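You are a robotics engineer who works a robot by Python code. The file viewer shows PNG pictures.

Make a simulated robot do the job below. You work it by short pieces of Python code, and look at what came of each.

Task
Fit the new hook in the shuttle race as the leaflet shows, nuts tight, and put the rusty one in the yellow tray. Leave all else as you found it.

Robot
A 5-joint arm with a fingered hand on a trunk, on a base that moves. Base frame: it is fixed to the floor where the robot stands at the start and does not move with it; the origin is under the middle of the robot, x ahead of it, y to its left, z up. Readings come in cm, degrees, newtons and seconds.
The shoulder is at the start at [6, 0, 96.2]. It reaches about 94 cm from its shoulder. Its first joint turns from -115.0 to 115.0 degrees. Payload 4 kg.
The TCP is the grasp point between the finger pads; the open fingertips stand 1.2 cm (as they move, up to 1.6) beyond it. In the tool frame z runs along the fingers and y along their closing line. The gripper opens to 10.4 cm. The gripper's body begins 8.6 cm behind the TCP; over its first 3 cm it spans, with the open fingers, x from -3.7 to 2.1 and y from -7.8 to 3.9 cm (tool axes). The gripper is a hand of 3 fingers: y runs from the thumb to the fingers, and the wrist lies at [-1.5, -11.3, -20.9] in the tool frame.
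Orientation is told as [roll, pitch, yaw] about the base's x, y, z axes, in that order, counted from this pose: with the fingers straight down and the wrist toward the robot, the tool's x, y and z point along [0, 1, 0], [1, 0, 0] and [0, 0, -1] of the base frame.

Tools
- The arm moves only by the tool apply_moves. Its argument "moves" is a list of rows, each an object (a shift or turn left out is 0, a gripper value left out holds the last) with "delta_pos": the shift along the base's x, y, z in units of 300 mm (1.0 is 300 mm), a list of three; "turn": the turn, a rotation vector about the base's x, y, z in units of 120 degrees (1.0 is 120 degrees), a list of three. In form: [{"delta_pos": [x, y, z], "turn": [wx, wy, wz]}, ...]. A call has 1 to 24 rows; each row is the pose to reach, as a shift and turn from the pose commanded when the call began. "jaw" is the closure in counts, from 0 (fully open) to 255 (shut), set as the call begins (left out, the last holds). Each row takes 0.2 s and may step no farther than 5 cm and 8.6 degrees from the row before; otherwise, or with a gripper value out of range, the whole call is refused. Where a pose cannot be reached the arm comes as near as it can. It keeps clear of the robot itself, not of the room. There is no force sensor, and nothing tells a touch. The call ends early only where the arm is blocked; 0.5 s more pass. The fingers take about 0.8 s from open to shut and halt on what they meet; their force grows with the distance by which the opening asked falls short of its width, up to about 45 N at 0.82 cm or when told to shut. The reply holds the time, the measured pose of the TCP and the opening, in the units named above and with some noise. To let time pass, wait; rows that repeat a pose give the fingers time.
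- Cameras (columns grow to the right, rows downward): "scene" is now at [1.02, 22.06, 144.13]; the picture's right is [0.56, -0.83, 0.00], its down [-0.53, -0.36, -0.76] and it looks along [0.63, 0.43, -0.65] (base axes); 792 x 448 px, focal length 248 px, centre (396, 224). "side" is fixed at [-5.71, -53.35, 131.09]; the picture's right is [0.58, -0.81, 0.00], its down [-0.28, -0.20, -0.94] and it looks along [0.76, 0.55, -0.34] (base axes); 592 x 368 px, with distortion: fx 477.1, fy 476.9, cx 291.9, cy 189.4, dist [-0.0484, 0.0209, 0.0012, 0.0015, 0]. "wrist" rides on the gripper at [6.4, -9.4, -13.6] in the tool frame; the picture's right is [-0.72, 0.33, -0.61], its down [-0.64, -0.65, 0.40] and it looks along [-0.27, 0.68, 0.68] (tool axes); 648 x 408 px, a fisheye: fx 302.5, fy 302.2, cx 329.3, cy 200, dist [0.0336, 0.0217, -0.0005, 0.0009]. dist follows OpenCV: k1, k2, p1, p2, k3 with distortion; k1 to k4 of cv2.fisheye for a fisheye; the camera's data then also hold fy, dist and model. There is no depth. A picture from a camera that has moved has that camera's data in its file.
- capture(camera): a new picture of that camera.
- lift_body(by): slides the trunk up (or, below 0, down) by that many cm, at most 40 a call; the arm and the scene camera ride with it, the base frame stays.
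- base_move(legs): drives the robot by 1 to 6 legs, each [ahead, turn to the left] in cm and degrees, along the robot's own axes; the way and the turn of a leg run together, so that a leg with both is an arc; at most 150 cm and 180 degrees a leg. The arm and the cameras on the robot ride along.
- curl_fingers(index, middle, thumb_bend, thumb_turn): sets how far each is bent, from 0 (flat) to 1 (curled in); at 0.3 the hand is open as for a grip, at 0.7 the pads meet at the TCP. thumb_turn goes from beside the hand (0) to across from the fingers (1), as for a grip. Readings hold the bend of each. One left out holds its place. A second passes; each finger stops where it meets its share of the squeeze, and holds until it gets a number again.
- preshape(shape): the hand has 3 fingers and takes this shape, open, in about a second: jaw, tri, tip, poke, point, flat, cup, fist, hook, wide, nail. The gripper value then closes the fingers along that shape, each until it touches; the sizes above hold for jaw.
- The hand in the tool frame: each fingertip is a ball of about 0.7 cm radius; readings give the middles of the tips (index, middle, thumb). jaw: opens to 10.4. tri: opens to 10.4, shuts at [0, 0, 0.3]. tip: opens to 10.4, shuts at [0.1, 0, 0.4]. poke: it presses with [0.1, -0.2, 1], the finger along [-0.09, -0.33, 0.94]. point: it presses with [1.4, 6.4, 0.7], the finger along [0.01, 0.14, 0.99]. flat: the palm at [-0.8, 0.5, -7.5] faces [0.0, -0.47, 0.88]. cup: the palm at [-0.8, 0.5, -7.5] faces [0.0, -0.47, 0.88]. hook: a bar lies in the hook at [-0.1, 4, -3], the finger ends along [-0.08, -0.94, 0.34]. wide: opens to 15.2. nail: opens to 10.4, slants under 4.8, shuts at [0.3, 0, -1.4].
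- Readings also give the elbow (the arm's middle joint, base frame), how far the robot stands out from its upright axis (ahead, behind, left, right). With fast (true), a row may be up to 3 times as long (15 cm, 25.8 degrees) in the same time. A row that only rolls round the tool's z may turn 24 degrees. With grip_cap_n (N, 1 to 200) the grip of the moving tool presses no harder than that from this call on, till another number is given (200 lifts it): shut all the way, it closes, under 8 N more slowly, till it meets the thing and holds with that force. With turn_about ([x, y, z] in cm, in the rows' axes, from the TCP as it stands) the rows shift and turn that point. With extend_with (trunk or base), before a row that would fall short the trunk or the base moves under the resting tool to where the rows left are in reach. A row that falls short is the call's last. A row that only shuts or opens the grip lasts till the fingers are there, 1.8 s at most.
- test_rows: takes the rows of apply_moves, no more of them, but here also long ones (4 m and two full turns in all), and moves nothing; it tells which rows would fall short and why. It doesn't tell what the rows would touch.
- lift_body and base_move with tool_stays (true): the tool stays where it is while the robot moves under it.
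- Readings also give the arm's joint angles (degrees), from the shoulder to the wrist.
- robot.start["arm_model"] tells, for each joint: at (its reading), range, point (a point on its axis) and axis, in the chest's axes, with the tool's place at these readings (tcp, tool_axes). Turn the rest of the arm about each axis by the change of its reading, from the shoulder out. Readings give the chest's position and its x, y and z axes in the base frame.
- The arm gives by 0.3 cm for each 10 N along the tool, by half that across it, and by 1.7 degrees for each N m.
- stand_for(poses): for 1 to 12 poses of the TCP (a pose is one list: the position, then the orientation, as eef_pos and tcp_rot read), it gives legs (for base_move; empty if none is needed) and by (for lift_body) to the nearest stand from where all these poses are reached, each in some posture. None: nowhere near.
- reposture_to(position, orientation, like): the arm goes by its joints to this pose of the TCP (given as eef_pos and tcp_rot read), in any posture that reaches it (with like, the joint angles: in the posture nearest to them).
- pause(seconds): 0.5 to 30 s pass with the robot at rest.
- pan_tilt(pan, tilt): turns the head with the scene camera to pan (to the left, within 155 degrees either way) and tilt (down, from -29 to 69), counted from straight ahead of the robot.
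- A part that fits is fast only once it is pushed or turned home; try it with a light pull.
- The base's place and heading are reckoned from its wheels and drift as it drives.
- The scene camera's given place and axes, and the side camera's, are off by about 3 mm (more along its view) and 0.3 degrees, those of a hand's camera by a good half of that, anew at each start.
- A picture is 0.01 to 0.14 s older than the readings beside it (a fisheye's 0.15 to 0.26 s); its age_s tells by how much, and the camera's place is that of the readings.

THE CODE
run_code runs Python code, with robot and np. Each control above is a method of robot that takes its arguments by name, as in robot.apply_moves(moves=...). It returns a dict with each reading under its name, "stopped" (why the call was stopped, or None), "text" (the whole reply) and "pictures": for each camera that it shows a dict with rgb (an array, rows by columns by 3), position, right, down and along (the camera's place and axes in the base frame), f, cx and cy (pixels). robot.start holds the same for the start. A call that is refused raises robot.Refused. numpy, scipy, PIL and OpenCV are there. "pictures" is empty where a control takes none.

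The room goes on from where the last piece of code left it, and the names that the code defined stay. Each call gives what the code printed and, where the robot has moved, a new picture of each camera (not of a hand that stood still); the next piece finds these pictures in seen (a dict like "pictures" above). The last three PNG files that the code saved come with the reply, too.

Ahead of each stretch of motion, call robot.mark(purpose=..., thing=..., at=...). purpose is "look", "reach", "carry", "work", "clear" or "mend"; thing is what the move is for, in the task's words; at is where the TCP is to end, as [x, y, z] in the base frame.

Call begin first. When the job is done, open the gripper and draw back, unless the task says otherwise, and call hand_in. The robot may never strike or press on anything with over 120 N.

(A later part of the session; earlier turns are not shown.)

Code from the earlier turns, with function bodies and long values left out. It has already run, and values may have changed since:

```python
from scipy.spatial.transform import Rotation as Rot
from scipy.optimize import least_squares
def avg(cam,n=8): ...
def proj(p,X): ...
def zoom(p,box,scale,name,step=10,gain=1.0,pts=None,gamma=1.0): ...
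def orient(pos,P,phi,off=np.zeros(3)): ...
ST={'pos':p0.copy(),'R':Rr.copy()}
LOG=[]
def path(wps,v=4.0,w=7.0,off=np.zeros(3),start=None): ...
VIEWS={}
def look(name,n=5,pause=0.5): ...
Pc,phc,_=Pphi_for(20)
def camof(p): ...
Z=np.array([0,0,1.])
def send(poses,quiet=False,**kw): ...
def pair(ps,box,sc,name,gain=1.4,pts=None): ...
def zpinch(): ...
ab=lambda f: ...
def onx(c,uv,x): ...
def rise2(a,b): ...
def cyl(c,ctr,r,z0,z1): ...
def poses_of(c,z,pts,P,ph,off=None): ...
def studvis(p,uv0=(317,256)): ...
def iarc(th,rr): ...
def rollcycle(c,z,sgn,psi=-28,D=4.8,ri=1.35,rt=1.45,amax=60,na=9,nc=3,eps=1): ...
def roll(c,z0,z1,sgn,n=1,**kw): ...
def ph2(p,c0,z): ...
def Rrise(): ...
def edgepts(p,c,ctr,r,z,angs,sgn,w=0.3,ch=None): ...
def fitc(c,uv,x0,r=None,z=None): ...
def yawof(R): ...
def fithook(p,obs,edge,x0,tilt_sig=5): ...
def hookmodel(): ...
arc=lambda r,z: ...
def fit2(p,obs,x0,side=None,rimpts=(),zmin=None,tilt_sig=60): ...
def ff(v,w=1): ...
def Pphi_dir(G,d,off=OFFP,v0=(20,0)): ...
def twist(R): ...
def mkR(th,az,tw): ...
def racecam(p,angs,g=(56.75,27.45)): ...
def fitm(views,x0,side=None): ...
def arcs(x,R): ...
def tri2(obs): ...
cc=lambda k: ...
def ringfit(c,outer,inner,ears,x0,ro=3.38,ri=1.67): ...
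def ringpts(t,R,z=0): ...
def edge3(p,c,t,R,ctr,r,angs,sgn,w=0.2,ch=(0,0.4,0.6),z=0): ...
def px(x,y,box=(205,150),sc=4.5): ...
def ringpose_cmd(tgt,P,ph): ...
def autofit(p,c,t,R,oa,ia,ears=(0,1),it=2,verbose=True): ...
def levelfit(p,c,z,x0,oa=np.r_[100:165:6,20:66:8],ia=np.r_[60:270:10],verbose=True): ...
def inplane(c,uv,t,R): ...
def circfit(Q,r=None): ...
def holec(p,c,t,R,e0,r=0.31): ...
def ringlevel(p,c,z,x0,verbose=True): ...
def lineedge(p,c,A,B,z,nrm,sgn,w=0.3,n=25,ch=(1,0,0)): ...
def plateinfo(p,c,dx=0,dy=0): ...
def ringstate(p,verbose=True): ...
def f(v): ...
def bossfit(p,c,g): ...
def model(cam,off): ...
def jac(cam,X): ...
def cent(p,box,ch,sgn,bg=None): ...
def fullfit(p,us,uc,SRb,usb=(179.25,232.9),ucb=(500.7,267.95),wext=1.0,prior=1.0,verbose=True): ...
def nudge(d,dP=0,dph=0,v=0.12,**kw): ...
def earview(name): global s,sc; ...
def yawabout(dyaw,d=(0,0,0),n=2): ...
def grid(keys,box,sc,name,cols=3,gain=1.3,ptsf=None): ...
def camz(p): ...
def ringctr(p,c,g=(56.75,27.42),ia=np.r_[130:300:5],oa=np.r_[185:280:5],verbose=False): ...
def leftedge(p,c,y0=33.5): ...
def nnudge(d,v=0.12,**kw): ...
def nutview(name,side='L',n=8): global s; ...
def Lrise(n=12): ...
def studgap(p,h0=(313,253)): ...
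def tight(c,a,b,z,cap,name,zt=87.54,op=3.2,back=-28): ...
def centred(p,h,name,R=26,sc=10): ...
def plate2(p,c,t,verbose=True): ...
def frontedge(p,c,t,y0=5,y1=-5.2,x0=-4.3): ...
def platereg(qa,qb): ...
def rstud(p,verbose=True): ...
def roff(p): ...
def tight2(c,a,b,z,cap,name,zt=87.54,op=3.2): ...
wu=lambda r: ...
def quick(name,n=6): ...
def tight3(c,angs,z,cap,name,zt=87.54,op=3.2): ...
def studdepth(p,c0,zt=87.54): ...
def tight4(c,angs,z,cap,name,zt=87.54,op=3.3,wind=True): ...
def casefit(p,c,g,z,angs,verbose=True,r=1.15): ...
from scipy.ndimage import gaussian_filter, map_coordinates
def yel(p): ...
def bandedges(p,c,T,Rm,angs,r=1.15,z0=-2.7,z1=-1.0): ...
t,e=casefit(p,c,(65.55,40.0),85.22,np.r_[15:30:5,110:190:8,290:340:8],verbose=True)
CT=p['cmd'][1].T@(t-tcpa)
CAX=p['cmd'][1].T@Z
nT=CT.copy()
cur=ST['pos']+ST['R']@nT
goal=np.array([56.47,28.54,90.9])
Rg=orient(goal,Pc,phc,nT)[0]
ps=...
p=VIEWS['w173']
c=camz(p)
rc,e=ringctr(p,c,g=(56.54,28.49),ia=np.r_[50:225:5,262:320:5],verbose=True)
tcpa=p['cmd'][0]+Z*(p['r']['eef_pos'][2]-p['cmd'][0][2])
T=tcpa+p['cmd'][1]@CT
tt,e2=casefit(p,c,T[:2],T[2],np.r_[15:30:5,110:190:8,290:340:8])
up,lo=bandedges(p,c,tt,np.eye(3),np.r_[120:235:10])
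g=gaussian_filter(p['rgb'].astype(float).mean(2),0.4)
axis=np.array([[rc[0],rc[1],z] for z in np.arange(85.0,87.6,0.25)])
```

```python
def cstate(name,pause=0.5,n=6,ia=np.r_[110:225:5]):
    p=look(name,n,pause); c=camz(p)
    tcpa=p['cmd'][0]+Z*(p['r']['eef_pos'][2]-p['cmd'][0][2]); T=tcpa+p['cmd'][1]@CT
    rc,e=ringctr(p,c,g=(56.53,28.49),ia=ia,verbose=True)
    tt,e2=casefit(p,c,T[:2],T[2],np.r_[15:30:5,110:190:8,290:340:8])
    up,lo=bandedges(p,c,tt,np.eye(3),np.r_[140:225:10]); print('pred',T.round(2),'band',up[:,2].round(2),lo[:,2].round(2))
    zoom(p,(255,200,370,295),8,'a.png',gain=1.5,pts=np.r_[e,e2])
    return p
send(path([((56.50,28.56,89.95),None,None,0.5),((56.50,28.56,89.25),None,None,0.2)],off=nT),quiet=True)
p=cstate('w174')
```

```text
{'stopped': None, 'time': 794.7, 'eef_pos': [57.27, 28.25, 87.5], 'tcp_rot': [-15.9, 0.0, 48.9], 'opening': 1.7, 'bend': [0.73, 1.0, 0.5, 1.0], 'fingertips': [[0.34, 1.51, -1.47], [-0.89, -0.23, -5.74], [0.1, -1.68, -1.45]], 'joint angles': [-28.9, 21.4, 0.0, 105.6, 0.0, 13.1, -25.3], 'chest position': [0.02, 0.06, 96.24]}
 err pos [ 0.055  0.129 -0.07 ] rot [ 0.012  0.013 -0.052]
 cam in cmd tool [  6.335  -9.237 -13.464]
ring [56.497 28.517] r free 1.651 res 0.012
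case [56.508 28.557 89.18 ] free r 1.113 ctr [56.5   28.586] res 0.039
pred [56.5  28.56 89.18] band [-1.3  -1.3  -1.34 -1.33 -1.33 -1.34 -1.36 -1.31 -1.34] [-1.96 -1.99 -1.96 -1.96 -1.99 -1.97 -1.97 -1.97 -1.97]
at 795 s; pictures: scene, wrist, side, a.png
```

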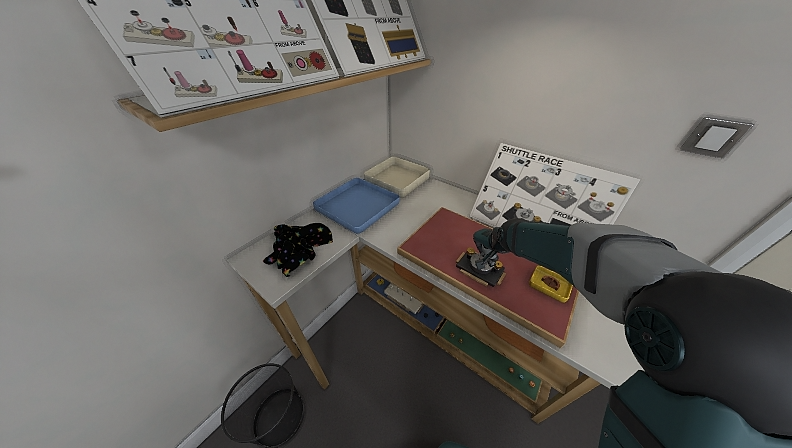

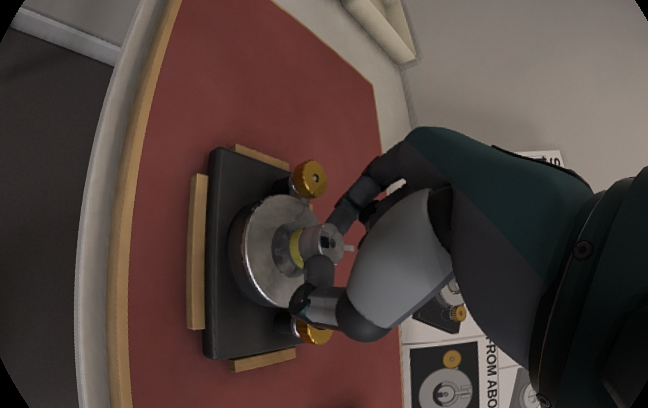

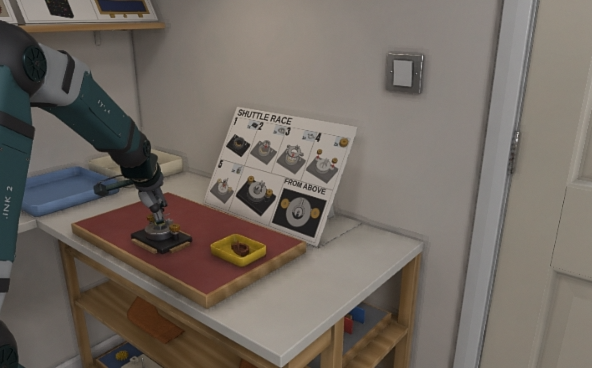

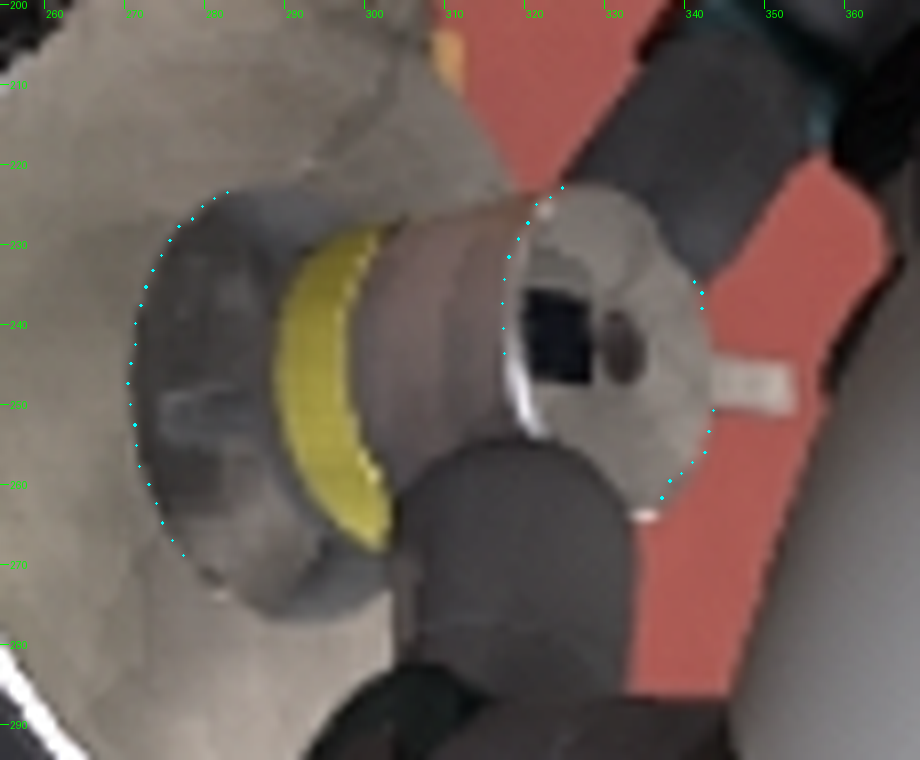

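```python
send(path([((56.49,28.56,88.05),None,None,0.3)],off=nT),quiet=True)
p=cstate('w175')
pair([VIEWS['w11'],p],(300,215,365,280),12,'b.png',gain=1.5)
```

```text
{'stopped': None, 'time': 796.6, 'eef_pos': [57.32, 28.2, 86.33], 'tcp_rot': [-15.9, 0.0, 48.9], 'opening': 1.7, 'bend': [0.73, 1.0, 0.5, 1.0], 'fingertips': [[0.34, 1.51, -1.47], [-0.89, -0.23, -5.74], [0.1, -1.68, -1.45]], 'joint angles': [-28.9, 22.6, 0.0, 106.1, 0.0, 11.4, -25.3], 'chest position': [0.02, 0.06, 96.24]}
 err pos [ 0.115  0.079 -0.04 ] rot [ 0.012  0.013 -0.057]
 cam in cmd tool [  6.304  -9.125 -13.496]
ring [56.47  28.491] r free 1.644 res 0.013
case [56.495 28.531 88.01 ] free r 1.132 ctr [56.493 28.541] res 0.046
pred [56.49 28.56 88.01] band [-1.29 -1.31 -1.34 -1.33 -1.33 -1.34 -1.31 -1.33 -1.37] [-1.99 -2.03 -1.97 -1.96 -1.94 -1.96 -1.97 -1.97 -1.99]
at 797 s; pictures: scene, wrist, side, a.png, _t.png, b.png
```

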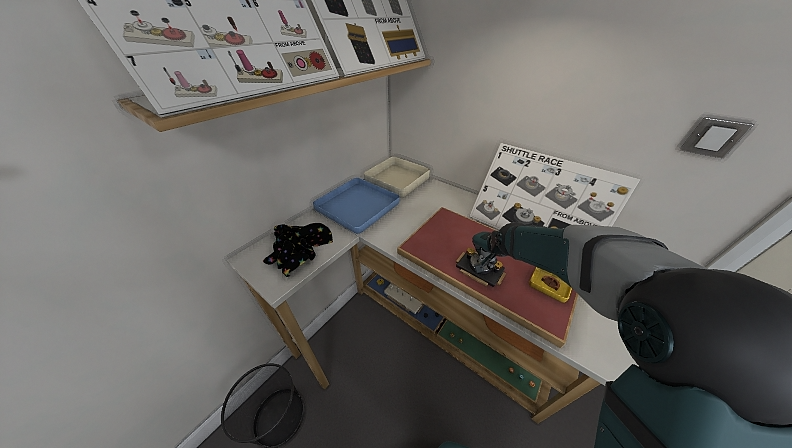

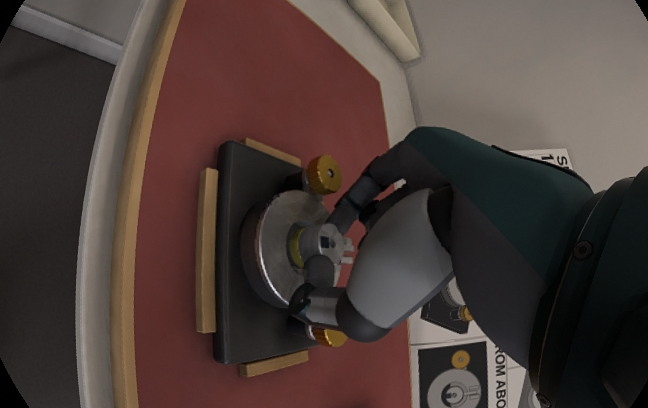

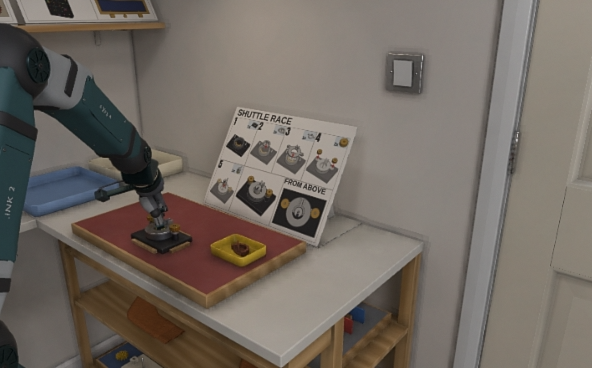

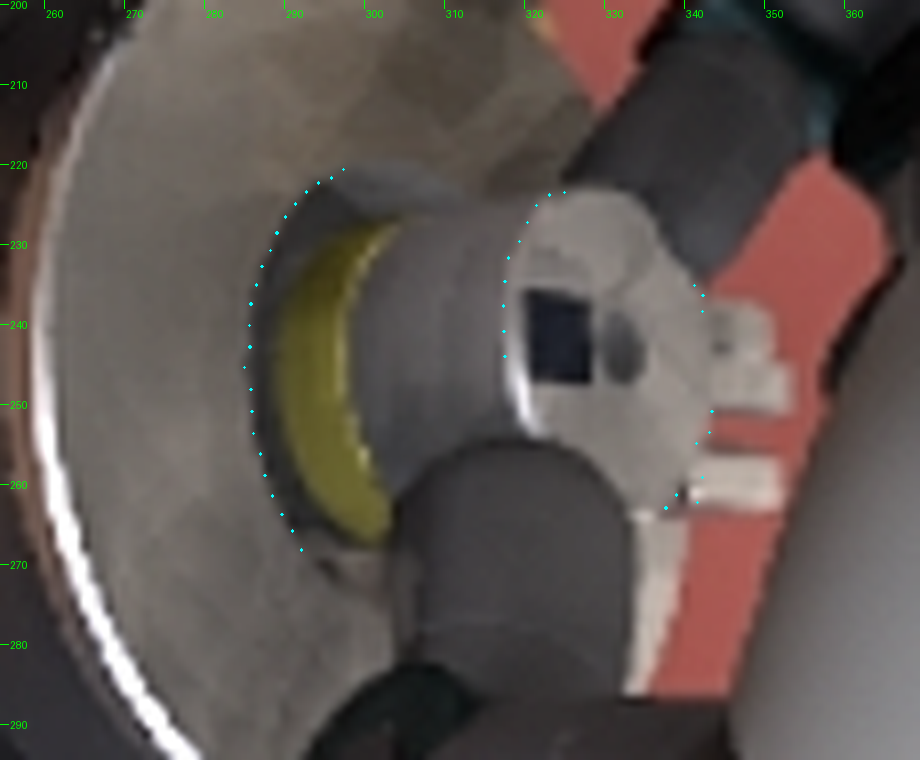

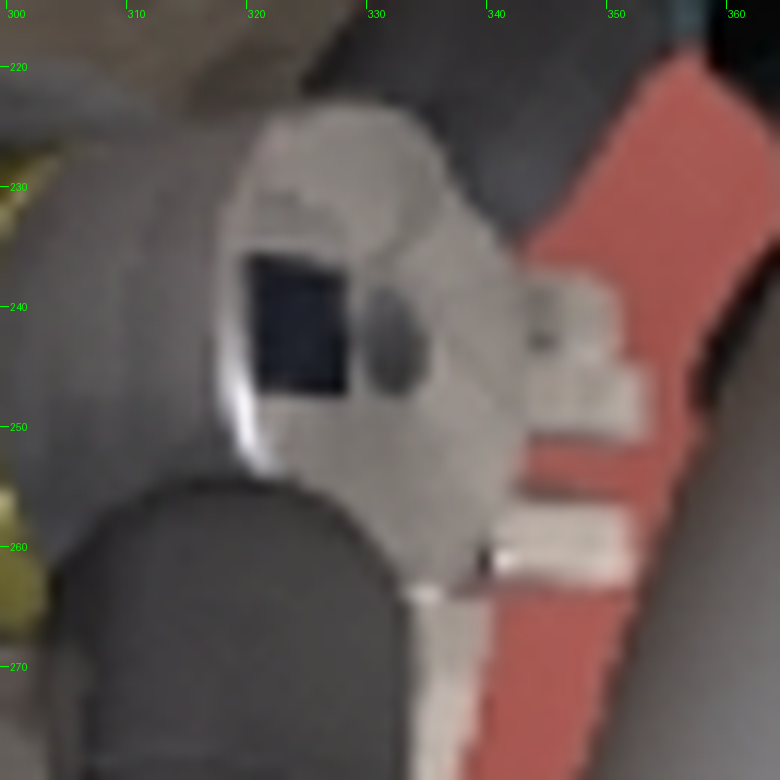

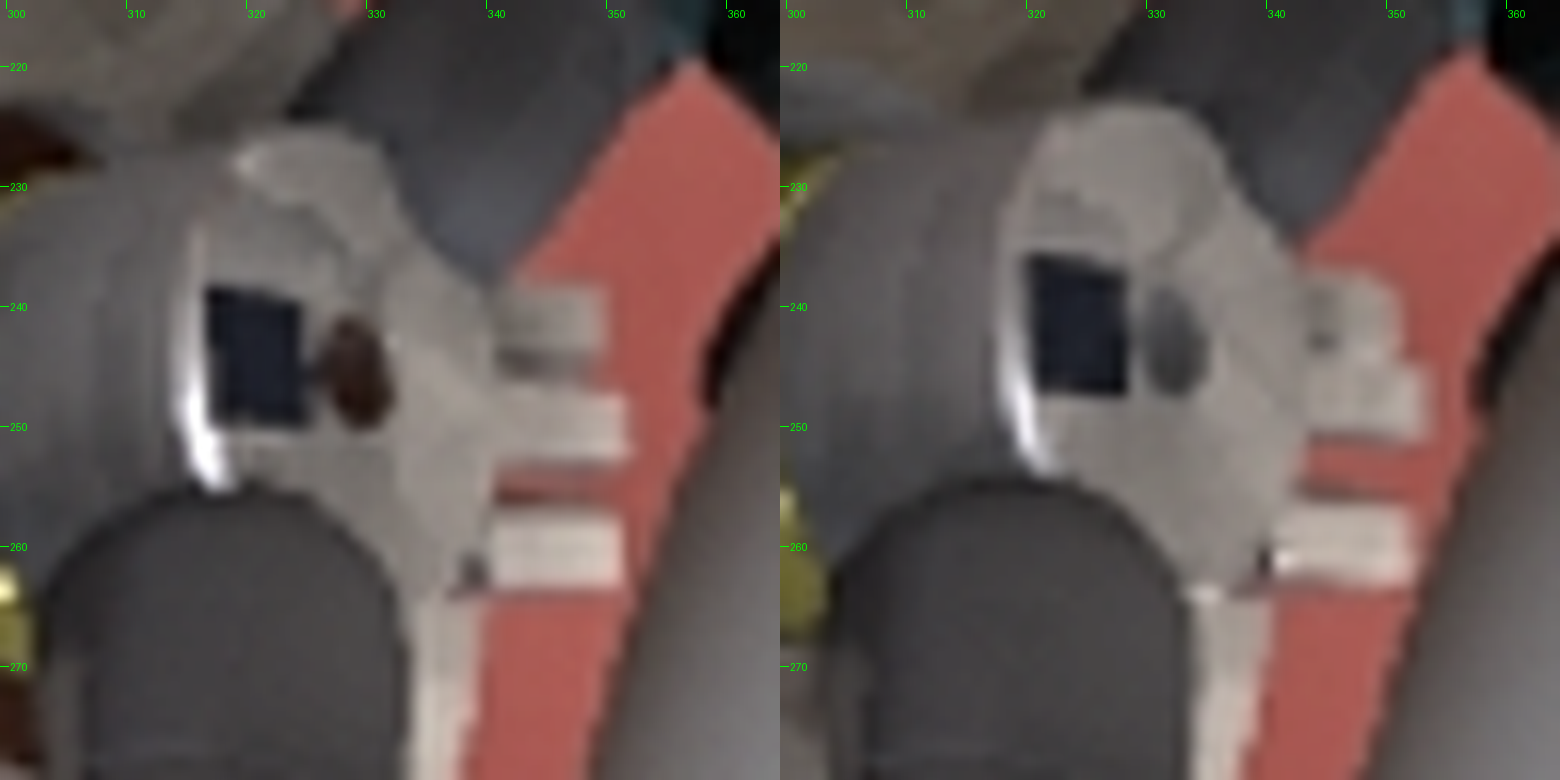

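```python
robot.mark(purpose='work',thing='bobbin case',at=[float(v) for v in (np.array([56.48,28.55,87.2])-ST['R']@nT).round(1)])
send(path([((56.48,28.55,87.6),None,None,0.25),((56.48,28.55,87.2),None,None,0.14)],off=nT),quiet=True)
p=cstate('w176',ia=np.r_[110:160:5])
pair([VIEWS['w10'],p],(285,210,365,285),10,'b.png',gain=1.5)
```

```text
{'stopped': None, 'time': 798.4, 'eef_pos': [57.42, 28.16, 85.74], 'tcp_rot': [-15.8, -0.2, 48.8], 'opening': 1.35, 'bend': [0.74, 1.0, 0.5, 1.0], 'fingertips': [[0.37, 1.32, -1.4], [-0.89, -0.23, -5.74], [0.19, -1.46, -1.6]], 'joint angles': [-29.0, 23.1, 0.0, 106.6, 0.0, 10.3, -25.2], 'chest position': [-0.11, -0.0, 96.22]}
 err pos [0.225 0.049 0.22 ] rot [ 0.228 -0.043 -0.153]
 cam in cmd tool [  6.28   -9.277 -13.77 ]
ring [56.386 28.354] r free 1.078 res 0.045
case [56.168 28.497 87.42 ] free r 1.111 ctr [56.175 28.518] res 0.041
pred [56.48 28.55 87.42] band [-1.23 -1.16 -1.51 -1.33 -1.3  -1.26 -1.23 -1.19 -1.24] [-1.49 -2.11 -2.51 -1.8  -1.63 -2.37 -1.39 -1.43 -1.46]
at 798 s; pictures: scene, wrist, side, a.png, _t.png, b.png
```

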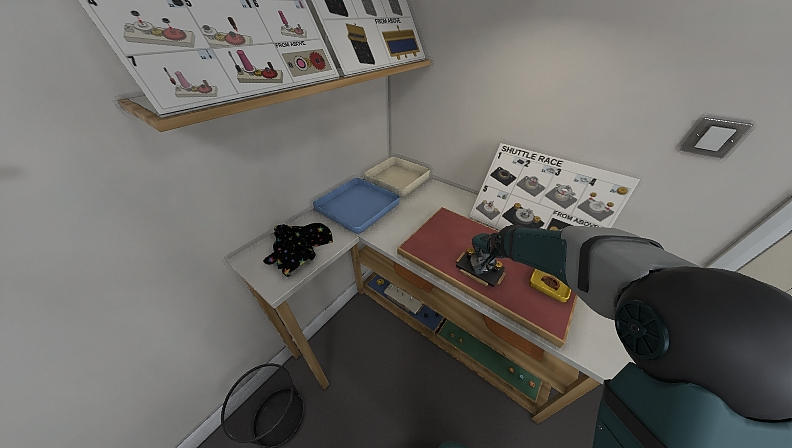

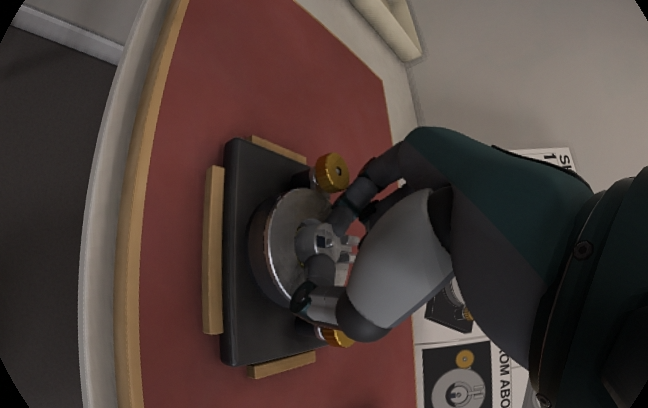

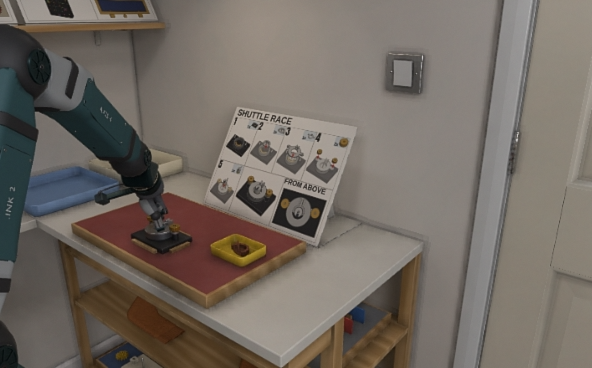

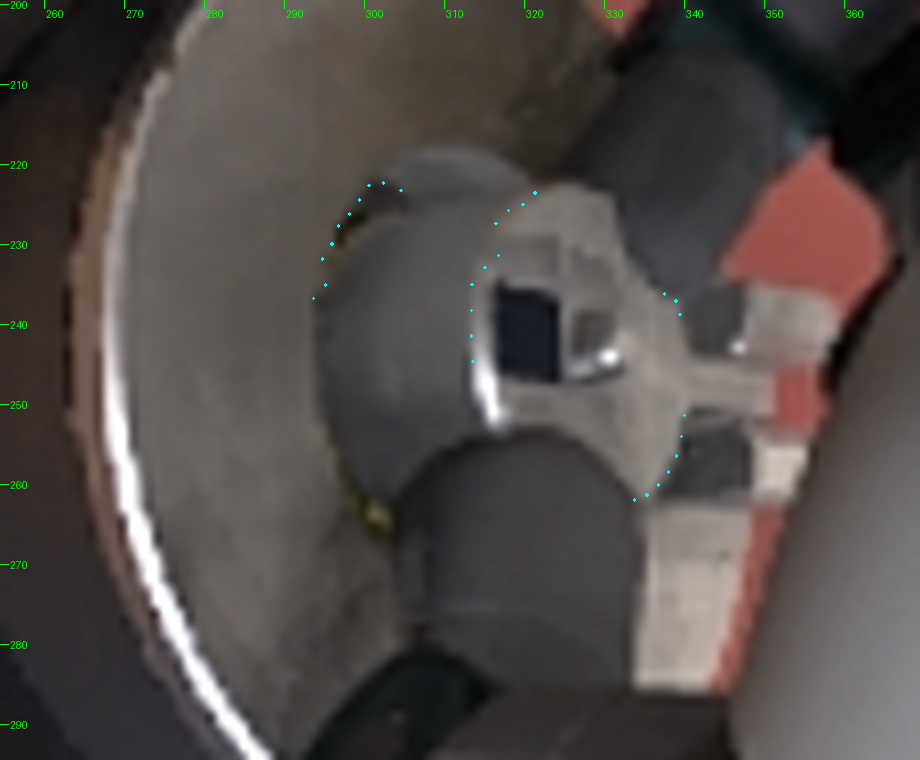

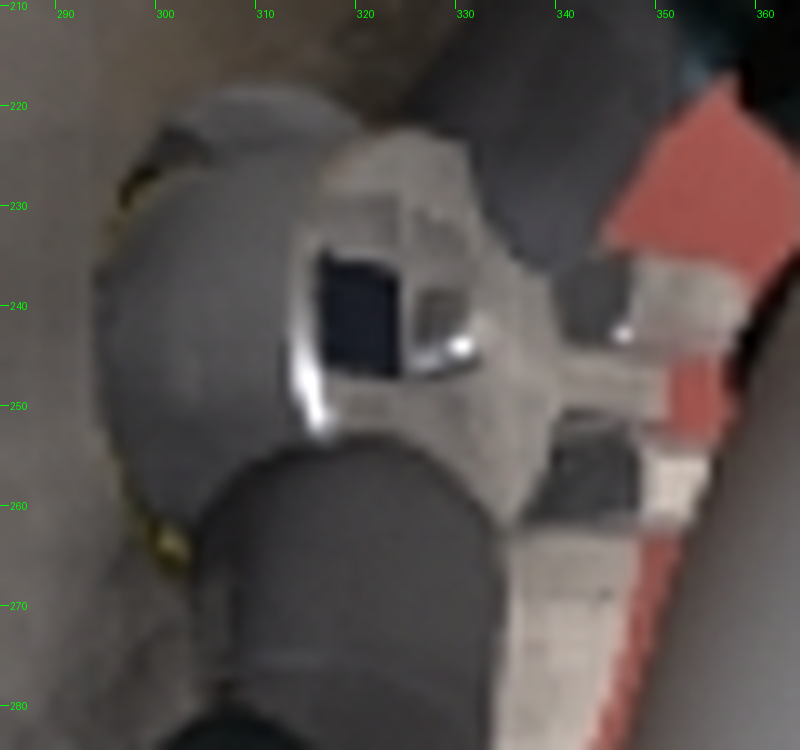

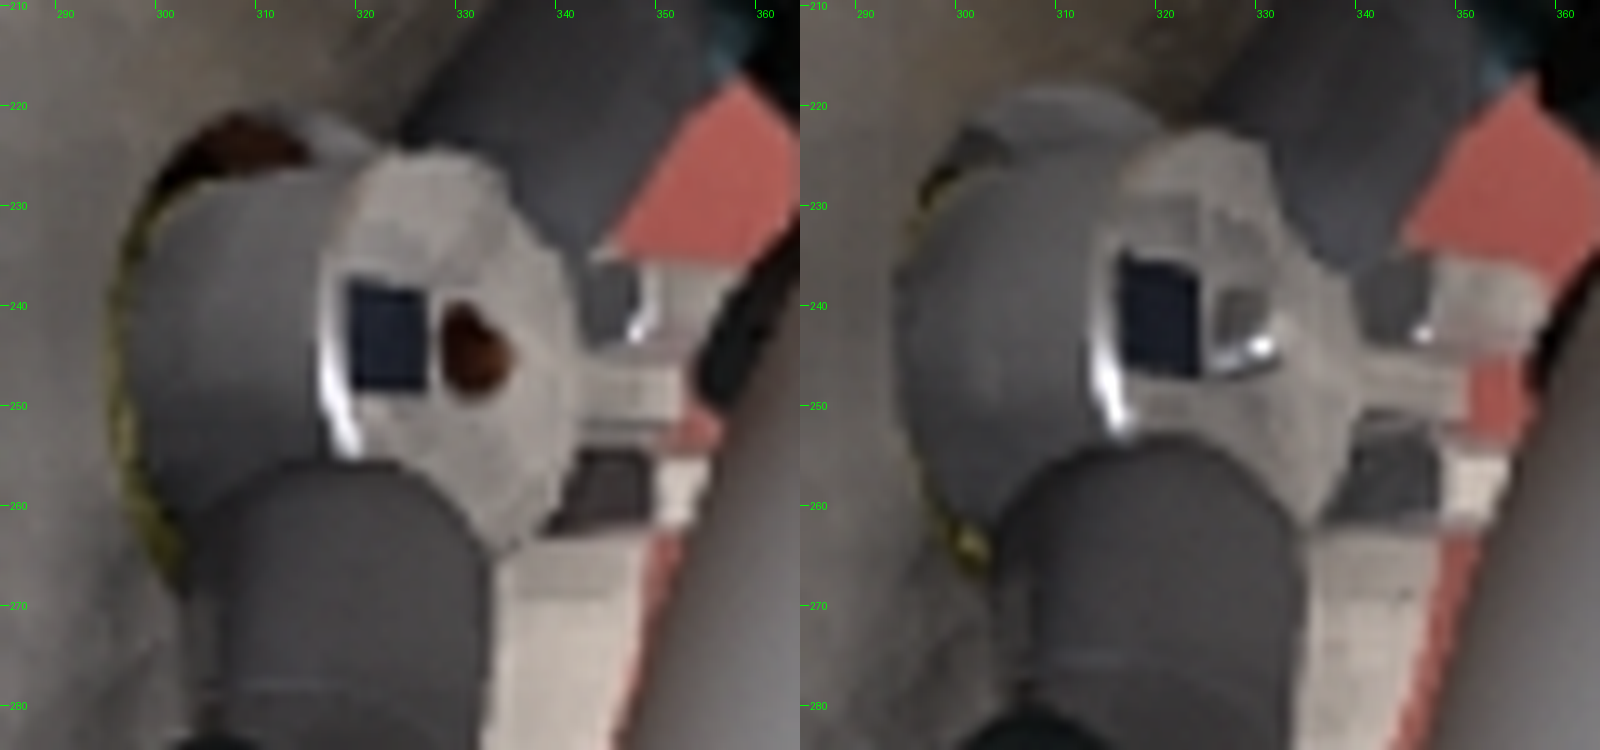

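```python
for i,l in enumerate(LOG[:30]):
    print(i,l['time'],l['eef_pos'],l['opening'],l.get('shape'))
print(list(VIEWS.keys())[:20])
for k in list(VIEWS.keys())[:12]:
    q=VIEWS[k]
    if 'r' in q: print(k,q['r']['time'],(np.array(q['r']['eef_pos'])-q['cmd'][0]).round(2),q['r']['opening'],q['r']['shape'],q['cmd'][0].round(2))
```

```text
0 3.0 [55.9, 12.98, 91.37] 10.35 jaw
1 5.1 [56.85, 23.73, 92.04] 5.07 tip
2 7.1 [57.21, 28.19, 89.65] 3.01 tip
3 8.6 [57.08, 27.84, 87.47] 3.31 tip
4 9.8 [57.16, 28.03, 87.5] 3.59 tip
5 10.5 [57.14, 28.01, 87.55] 2.05 tip
6 12.9 [57.02, 28.02, 91.14] 0.0 tip
7 15.5 [57.08, 27.79, 90.55] 4.0 nail
8 17.7 [57.62, 27.58, 85.7] 3.34 nail
9 18.6 [57.61, 27.57, 85.66] 3.39 nail
10 19.8 [57.51, 27.41, 85.81] 3.33 nail
11 21.3 [57.5, 27.41, 85.69] 1.75 nail
12 22.9 [57.57, 27.38, 86.37] 1.39 nail
13 24.4 [57.64, 27.39, 87.18] 1.37 nail
14 28.6 [66.63, 38.93, 84.21] 1.37 nail
15 30.1 [66.69, 39.07, 83.72] 1.59 nail
16 31.0 [66.64, 38.97, 83.69] 1.44 nail
17 32.4 [66.65, 38.96, 83.65] 3.58 nail
18 33.9 [65.67, 37.79, 89.02] 3.58 nail
19 38.2 [58.32, 31.74, 89.03] 3.42 tip
20 39.6 [58.21, 31.78, 87.37] 3.42 tip
21 41.8 [58.14, 31.65, 87.25] 2.04 tip
22 45.5 [58.34, 31.91, 87.44] 2.02 tip
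23 47.3 [58.08, 32.11, 87.46] 3.24 tip
24 49.7 [58.16, 31.89, 87.43] 3.29 tip
25 50.9 [58.11, 31.7, 91.11] 3.29 tip
26 55.7 [61.29, 35.04, 93.04] 9.66 jaw
27 59.3 [61.13, 35.11, 92.06] 9.55 jaw
28 62.5 [59.93, 36.15, 92.0] 9.59 jaw
29 71.0 [55.23, 28.5, 92.07] 9.63 jaw
['w2b', 'w3', 'w1', 'w4', 'w5', 'w6', 'w7', 'w8', 'w9', 'w10', 'w11', 'w12', 'w13', 'w14', 'w15', 'w16', 'w17', 'w18', 'w19', 'w20']
w2b 5.6 [-0.11 -0.04 -0.08] 5.03 tip [56.87 23.88 92.  ]
w3 7.6 [ 0.15  0.12 -0.01] 3.29 tip [57.04 28.11 89.65]
w1 3.0 [ 0.03  0.1  -0.13] 10.35 jaw [55.87 12.88 91.5 ]
w4 9.1 [0.07 0.12 0.22] 3.31 tip [57.02 27.73 87.25]
w5 11.0 [0.24 0.3  0.07] 1.92 tip [56.92 27.75 87.45]
w6 13.4 [ 0.05  0.22 -0.14] 0.0 tip [56.97 27.8  91.25]
w7 16.1 [ 0.15  0.04 -0.02] 3.51 nail [56.94 27.76 90.55]
w8 18.2 [0.13 0.3  0.01] 3.34 nail [57.5  27.3  85.68]
w9 19.1 [0.09 0.21 0.31] 3.42 nail [57.5  27.27 85.46]
w10 21.8 [0.04 0.11 0.04] 1.73 nail [57.46 27.29 85.65]
w11 23.4 [ 0.12  0.08 -0.08] 1.39 nail [57.46 27.29 86.45]
w12 24.9 [ 0.19  0.1  -0.07] 1.37 nail [57.46 27.29 87.25]
at 798 s; pictures: none, as the robot has not moved
```

```python
send(path([((56.48,28.55,87.35),None,None,0.08)],off=nT),jaw=255,grip_cap_n=2)
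pa=look('w177',5,0.5)
send(path([((56.48,28.55,87.9),None,None,0.14)],off=nT),quiet=True)
pb=look('w178',6,0.5)
grid(['w10','w176','w177','w178'],(285,210,365,285),8,'b.png',cols=2,gain=1.5)
```

```text
{'stopped': None, 'time': 799.3, 'eef_pos': [57.38, 28.21, 85.73], 'tcp_rot': [-15.8, -0.2, 48.8], 'opening': 1.17, 'bend': [0.73, 1.0, 0.5, 1.0], 'fingertips': [[0.29, 1.34, -1.17], [-0.93, -0.29, -5.66], [0.19, -1.46, -1.6]], 'joint angles': [-28.9, 23.0, 0.0, 106.5, 0.0, 10.4, -25.2], 'chest position': [-0.07, -0.01, 96.21]}
 err pos [0.185 0.099 0.06 ] rot [ 0.228 -0.043 -0.153]
{'stopped': None, 'time': 799.8, 'eef_pos': [57.38, 28.21, 85.74], 'tcp_rot': [-15.7, -0.2, 48.8], 'opening': 1.25, 'bend': [0.73, 0.97, 0.5, 1.0], 'fingertips': [[0.29, 1.34, -1.17], [-0.86, -0.43, -5.29], [0.15, -1.57, -1.52]], 'joint angles': [-28.9, 23.0, 0.0, 106.5, 0.0, 10.5, -25.2], 'chest position': [-0.07, -0.02, 96.21]}
 err pos [0.185 0.099 0.07 ] rot [ 0.294  0.033 -0.153]
 cam in cmd tool [  6.335  -9.191 -13.661]
{'stopped': None, 'time': 801.3, 'eef_pos': [57.43, 28.35, 86.07], 'tcp_rot': [-16.0, -0.1, 48.9], 'opening': 1.25, 'bend': [0.73, 0.96, 0.5, 1.0], 'fingertips': [[0.29, 1.34, -1.17], [-0.87, -0.28, -5.21], [0.25, -1.56, -1.4]], 'joint angles': [-28.9, 22.7, 0.0, 106.3, 0.0, 11.1, -25.3], 'chest position': [-0.06, 0.02, 96.21]}
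 err pos [ 0.235  0.239 -0.15 ] rot [ 0.021 -0.128 -0.053]
 cam in cmd tool [  6.211  -9.131 -13.511]
at 801 s; pictures: scene, wrist, side, _t.png, b.png
```

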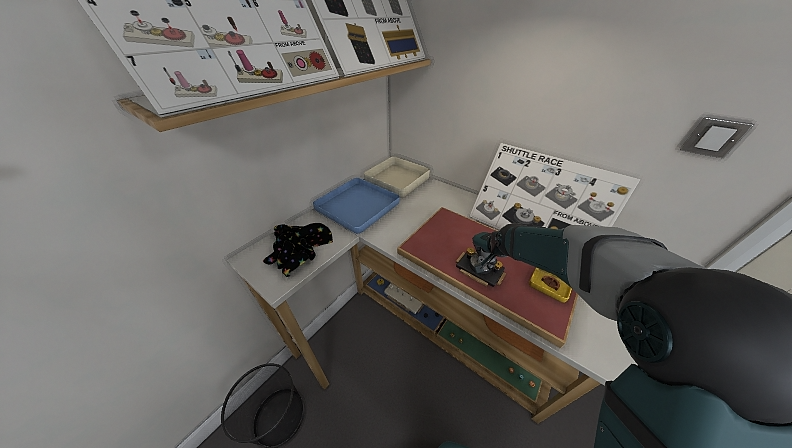

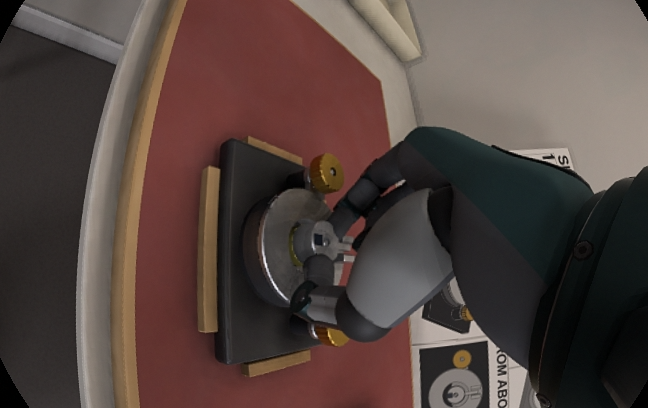

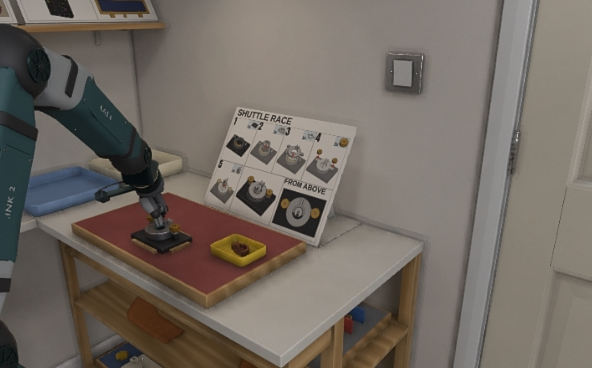

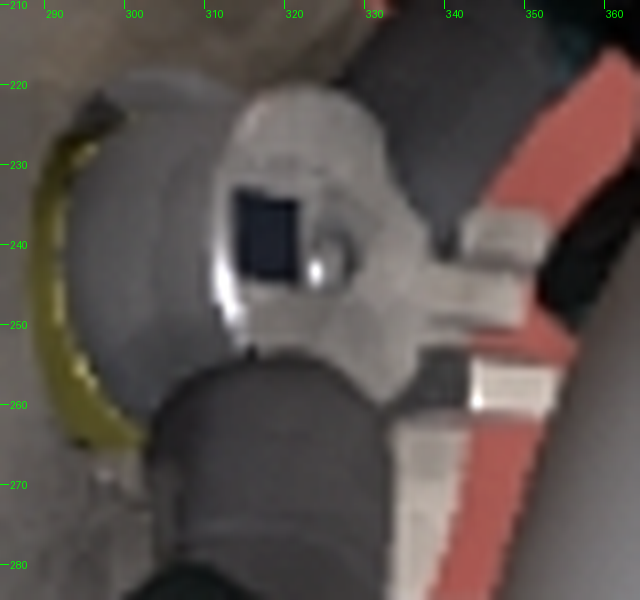

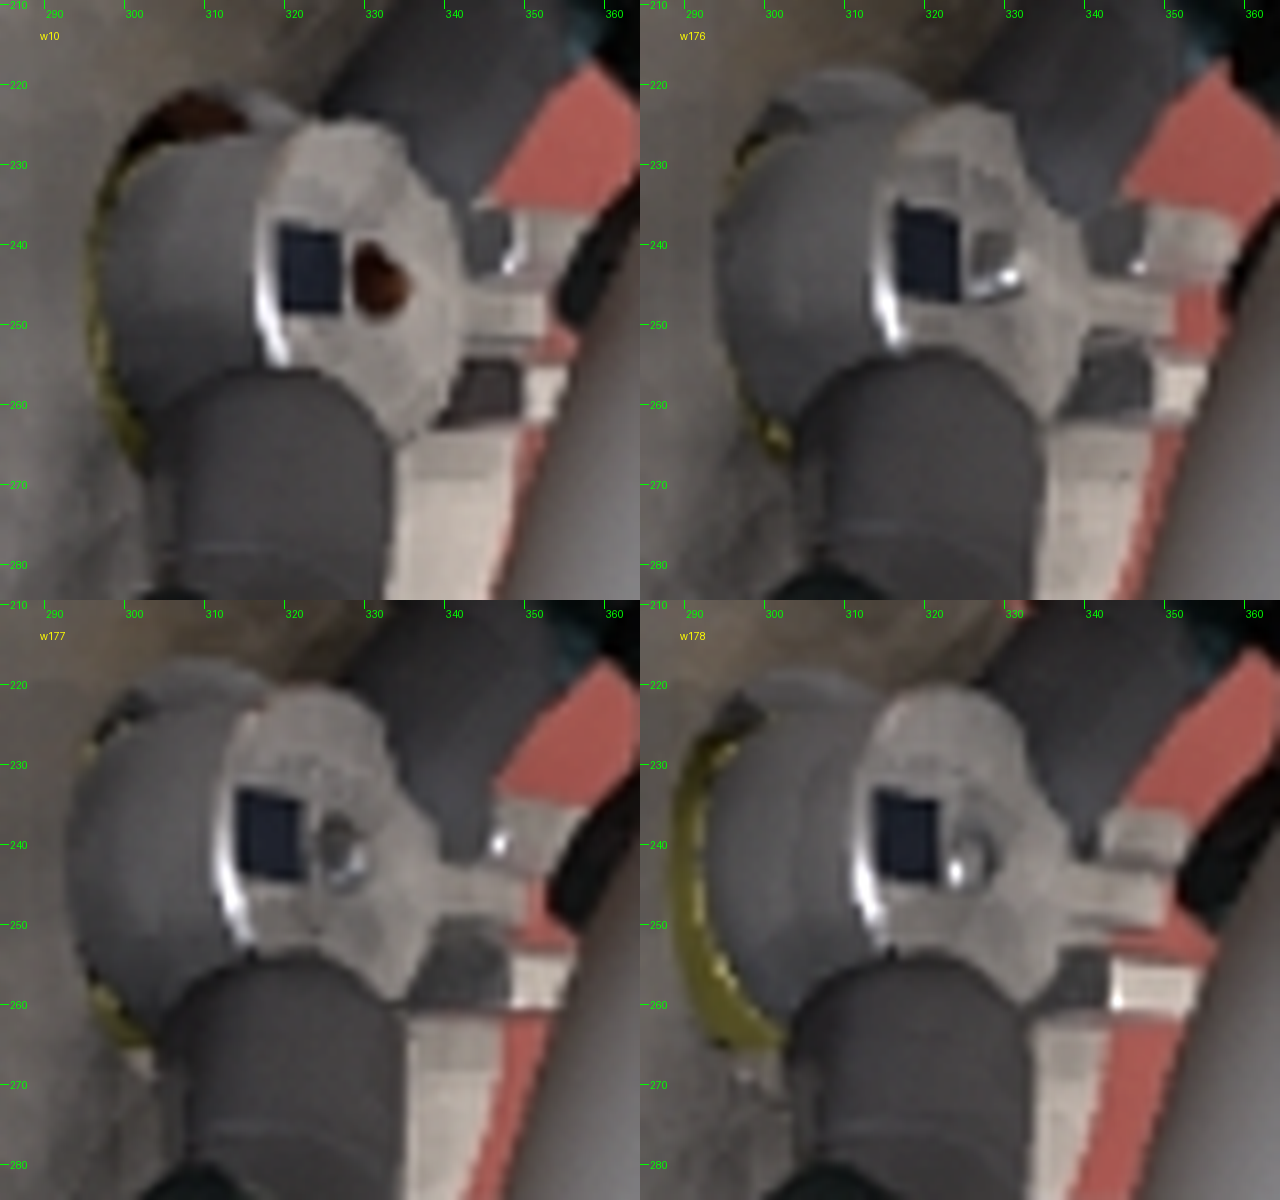

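```python
robot.mark(purpose='mend',thing='bobbin case',at=[float(v) for v in (np.array([56.48,28.55,90.6])-ST['R']@nT).round(1)])
send(path([((56.48,28.55,88.1),None,None,0.1),((56.48,28.55,90.6),None,None,0.5)],off=nT),jaw=255,grip_cap_n=9,quiet=True)
p=look('w179',8,0.5)
pair([VIEWS['w173'],p],(245,205,365,290),7,'b.png',gain=1.5)
```

```text
{'stopped': None, 'time': 803.6, 'eef_pos': [57.31, 28.19, 88.72], 'tcp_rot': [-16.0, -0.1, 48.9], 'opening': 1.25, 'bend': [0.73, 0.98, 0.5, 1.0], 'fingertips': [[0.29, 1.34, -1.17], [-0.84, -0.28, -5.53], [0.25, -1.56, -1.4]], 'joint angles': [-28.9, 20.3, 0.0, 105.0, 0.0, 14.9, -25.3], 'chest position': [-0.06, 0.02, 96.21]}
 err pos [ 0.115  0.079 -0.2  ] rot [ 0.021 -0.128 -0.053]
 cam in cmd tool [  6.455  -9.137 -13.456]
at 804 s; pictures: scene, wrist, side, _t.png, b.png
```

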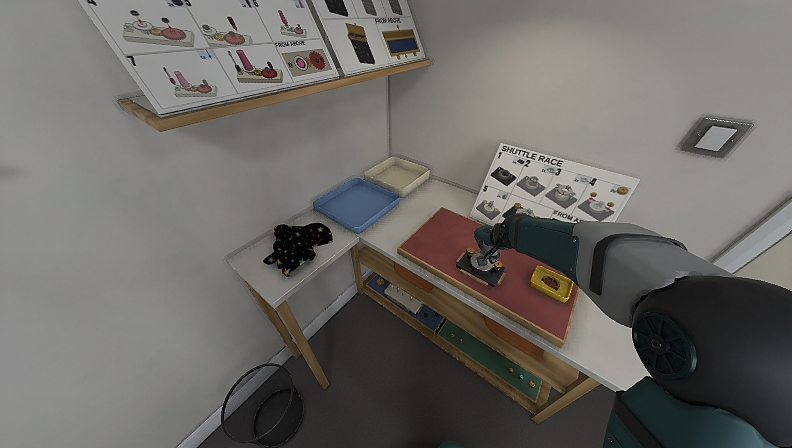

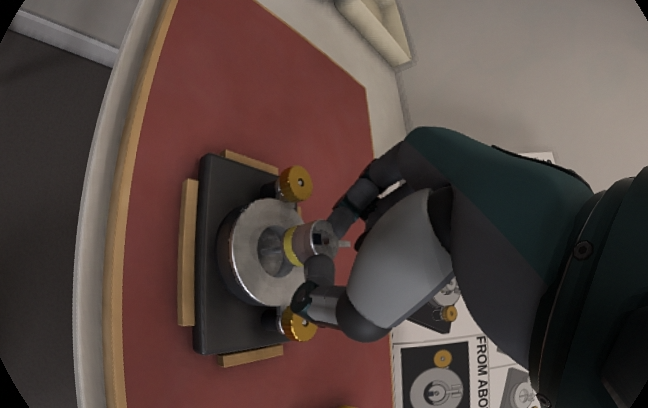

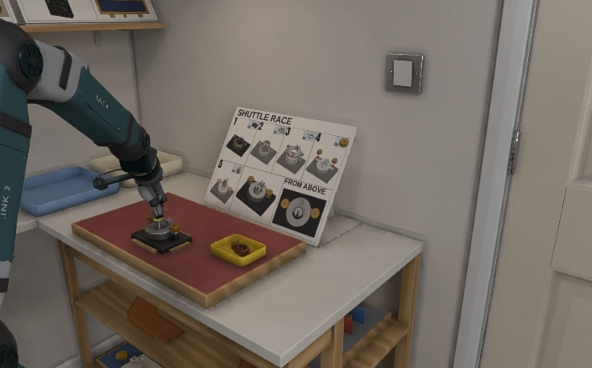

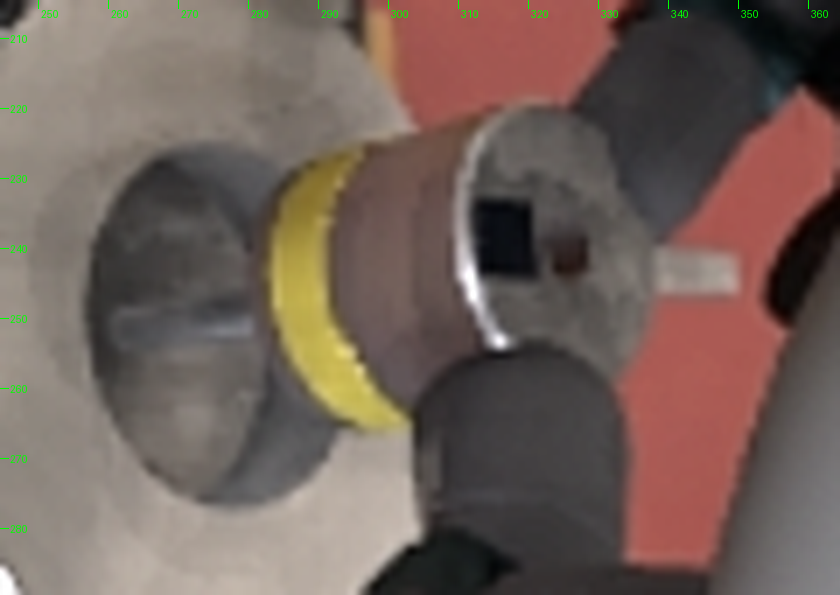

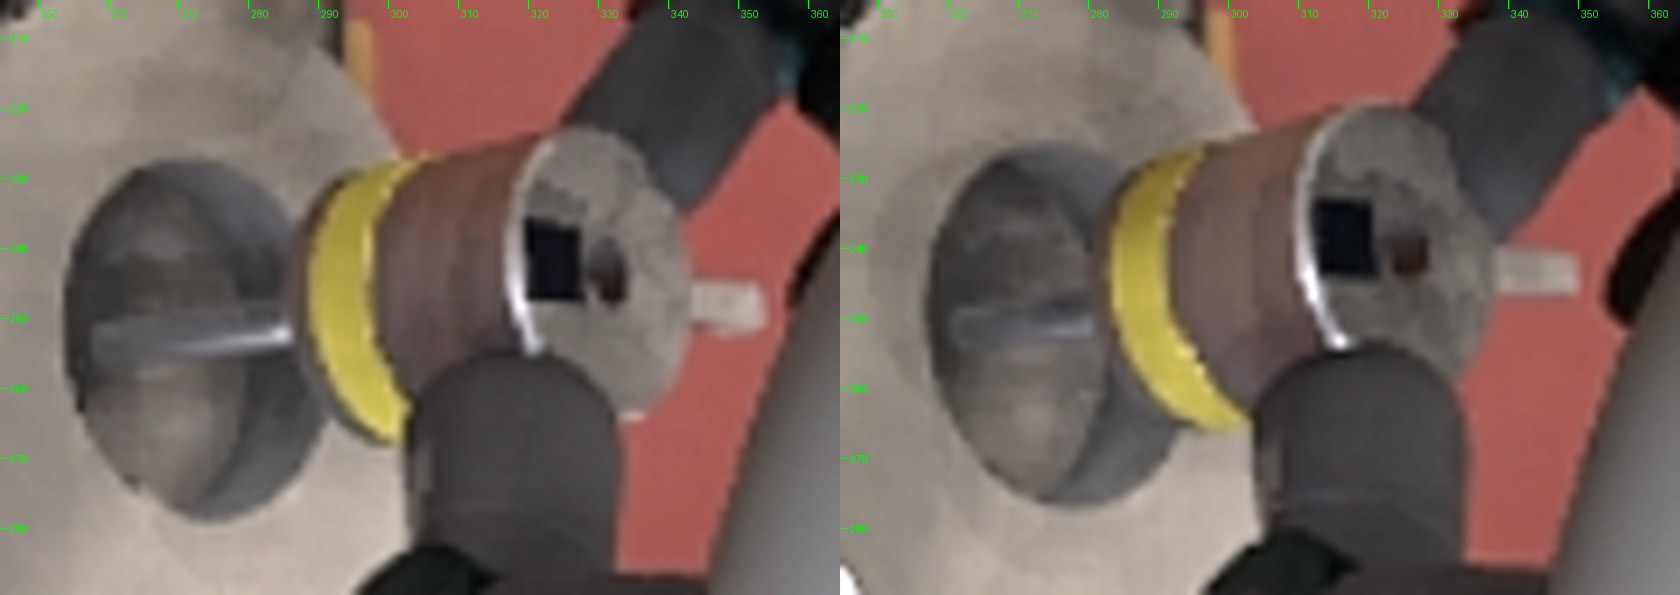

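```python
p=VIEWS['w179']; c=camz(p)
rc,e=ringctr(p,c,g=(56.54,28.49),ia=np.r_[60:225:5,262:310:5],verbose=True)
def fullfit(p,c,T0,tops=np.r_[15:30:4,105:200:5,290:340:5],bands=np.r_[115:245:5],free=(0,1,2),verbose=True):
    T=np.array(T0,float); tilt=np.zeros(2)
    for it in range(3):
        Rm=Rot.from_rotvec(np.r_[tilt,0]).as_matrix()
        e=edge3(p,c,T,Rm,(0,0),1.145,tops,+1,w=0.2 if it==0 else 0.12,ch=(0,0.5,0.5))[:,:2]
        g=yel(p); B=[]
        for zb,sg in((-1.33,+1),(-1.97,-1)):
            out=[]
            for a in np.radians(bands):
                X=np.array([[1.15*np.cos(a+d),1.15*np.sin(a+d),zb] for d in(-.01,0,.01)])@Rm.T+T; uv=proj(c,X); tg=uv[2]-uv[0]; n=np.array([tg[1],-tg[0]]); n/=np.linalg.norm(n)
                if n@(uv[1]-proj(c,T+Rm@[0,0,zb]))<0: n=-n
                ss=np.linspace(-2.5,2.5,51); v=map_coordinates(g,[uv[1,1]+ss*n[1],uv[1,0]+ss*n[0]],order=3); d=sg*np.gradient(v); i=np.argmax(d)
                if d[i]>0.6 and 2<i<48: out.append(uv[1]+ss[i]*n)
            B.append(np.array(out))
        def res(x):
            Rm=Rot.from_rotvec(np.r_[x[3:5],0]).as_matrix(); r=[]
            for pts,zb,rr in((e,0,1.145),(B[0],-1.33,1.15),(B[1],-1.97,1.15)):
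                Q=inplane(c,pts,x[:3]+Rm@[0,0,zb],Rm); r.append(np.hypot(*Q.T)-rr)
            return np.r_[np.concatenate(r),x[3:5]*0.05]
        s_=least_squares(res,np.r_[T,tilt],loss='soft_l1',f_scale=0.02); T=s_.x[:3]; tilt=s_.x[3:5]
    if verbose: print('T',T.round(3),'tilt',np.degrees(tilt).round(1),'rms %.3f'%np.sqrt(np.mean(s_.fun**2)))
    return T,tilt,np.r_[e,B[0],B[1]]
for k in ['w173','w174','w179']:
    q=VIEWS[k]; cq=camz(q); tcpa=q['cmd'][0]+Z*(q['r']['eef_pos'][2]-q['cmd'][0][2]); T=tcpa+q['cmd'][1]@CT; print(k,'pred',T.round(2))
    T0=T+([-0.25,0.15,-0.25] if k=='w179' else 0)
    Tf,tl,pts=fullfit(q,cq,T0); print('   diff',(Tf-T).round(2))
zoom(p,(270,210,355,275),11,'a.png',gain=1.5,pts=pts)
d179=avg('side',20); s179=avg('scene',12)
zoom(d179,(140,200,185,250),18,'b.png',gain=1.5,step=5)
```

```text
ring [56.473 28.58 ] r free 1.617 res 0.017
w173 pred [56.47 28.54 90.82]
T [56.475 28.498 90.785] tilt [ 0.5 -0.3] rms 0.018
   diff [ 0.01 -0.04 -0.04]
w174 pred [56.5  28.56 89.18]
T [56.603 28.552 89.092] tilt [-0.2  0.6] rms 0.029
   diff [ 0.1  -0.01 -0.09]
w179 pred [56.48 28.55 90.4 ]
T [56.547 28.782 89.869] tilt [-2.7 -0.6] rms 0.032
   diff [ 0.07  0.23 -0.53]
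at 804 s; pictures: a.png, b.png
```

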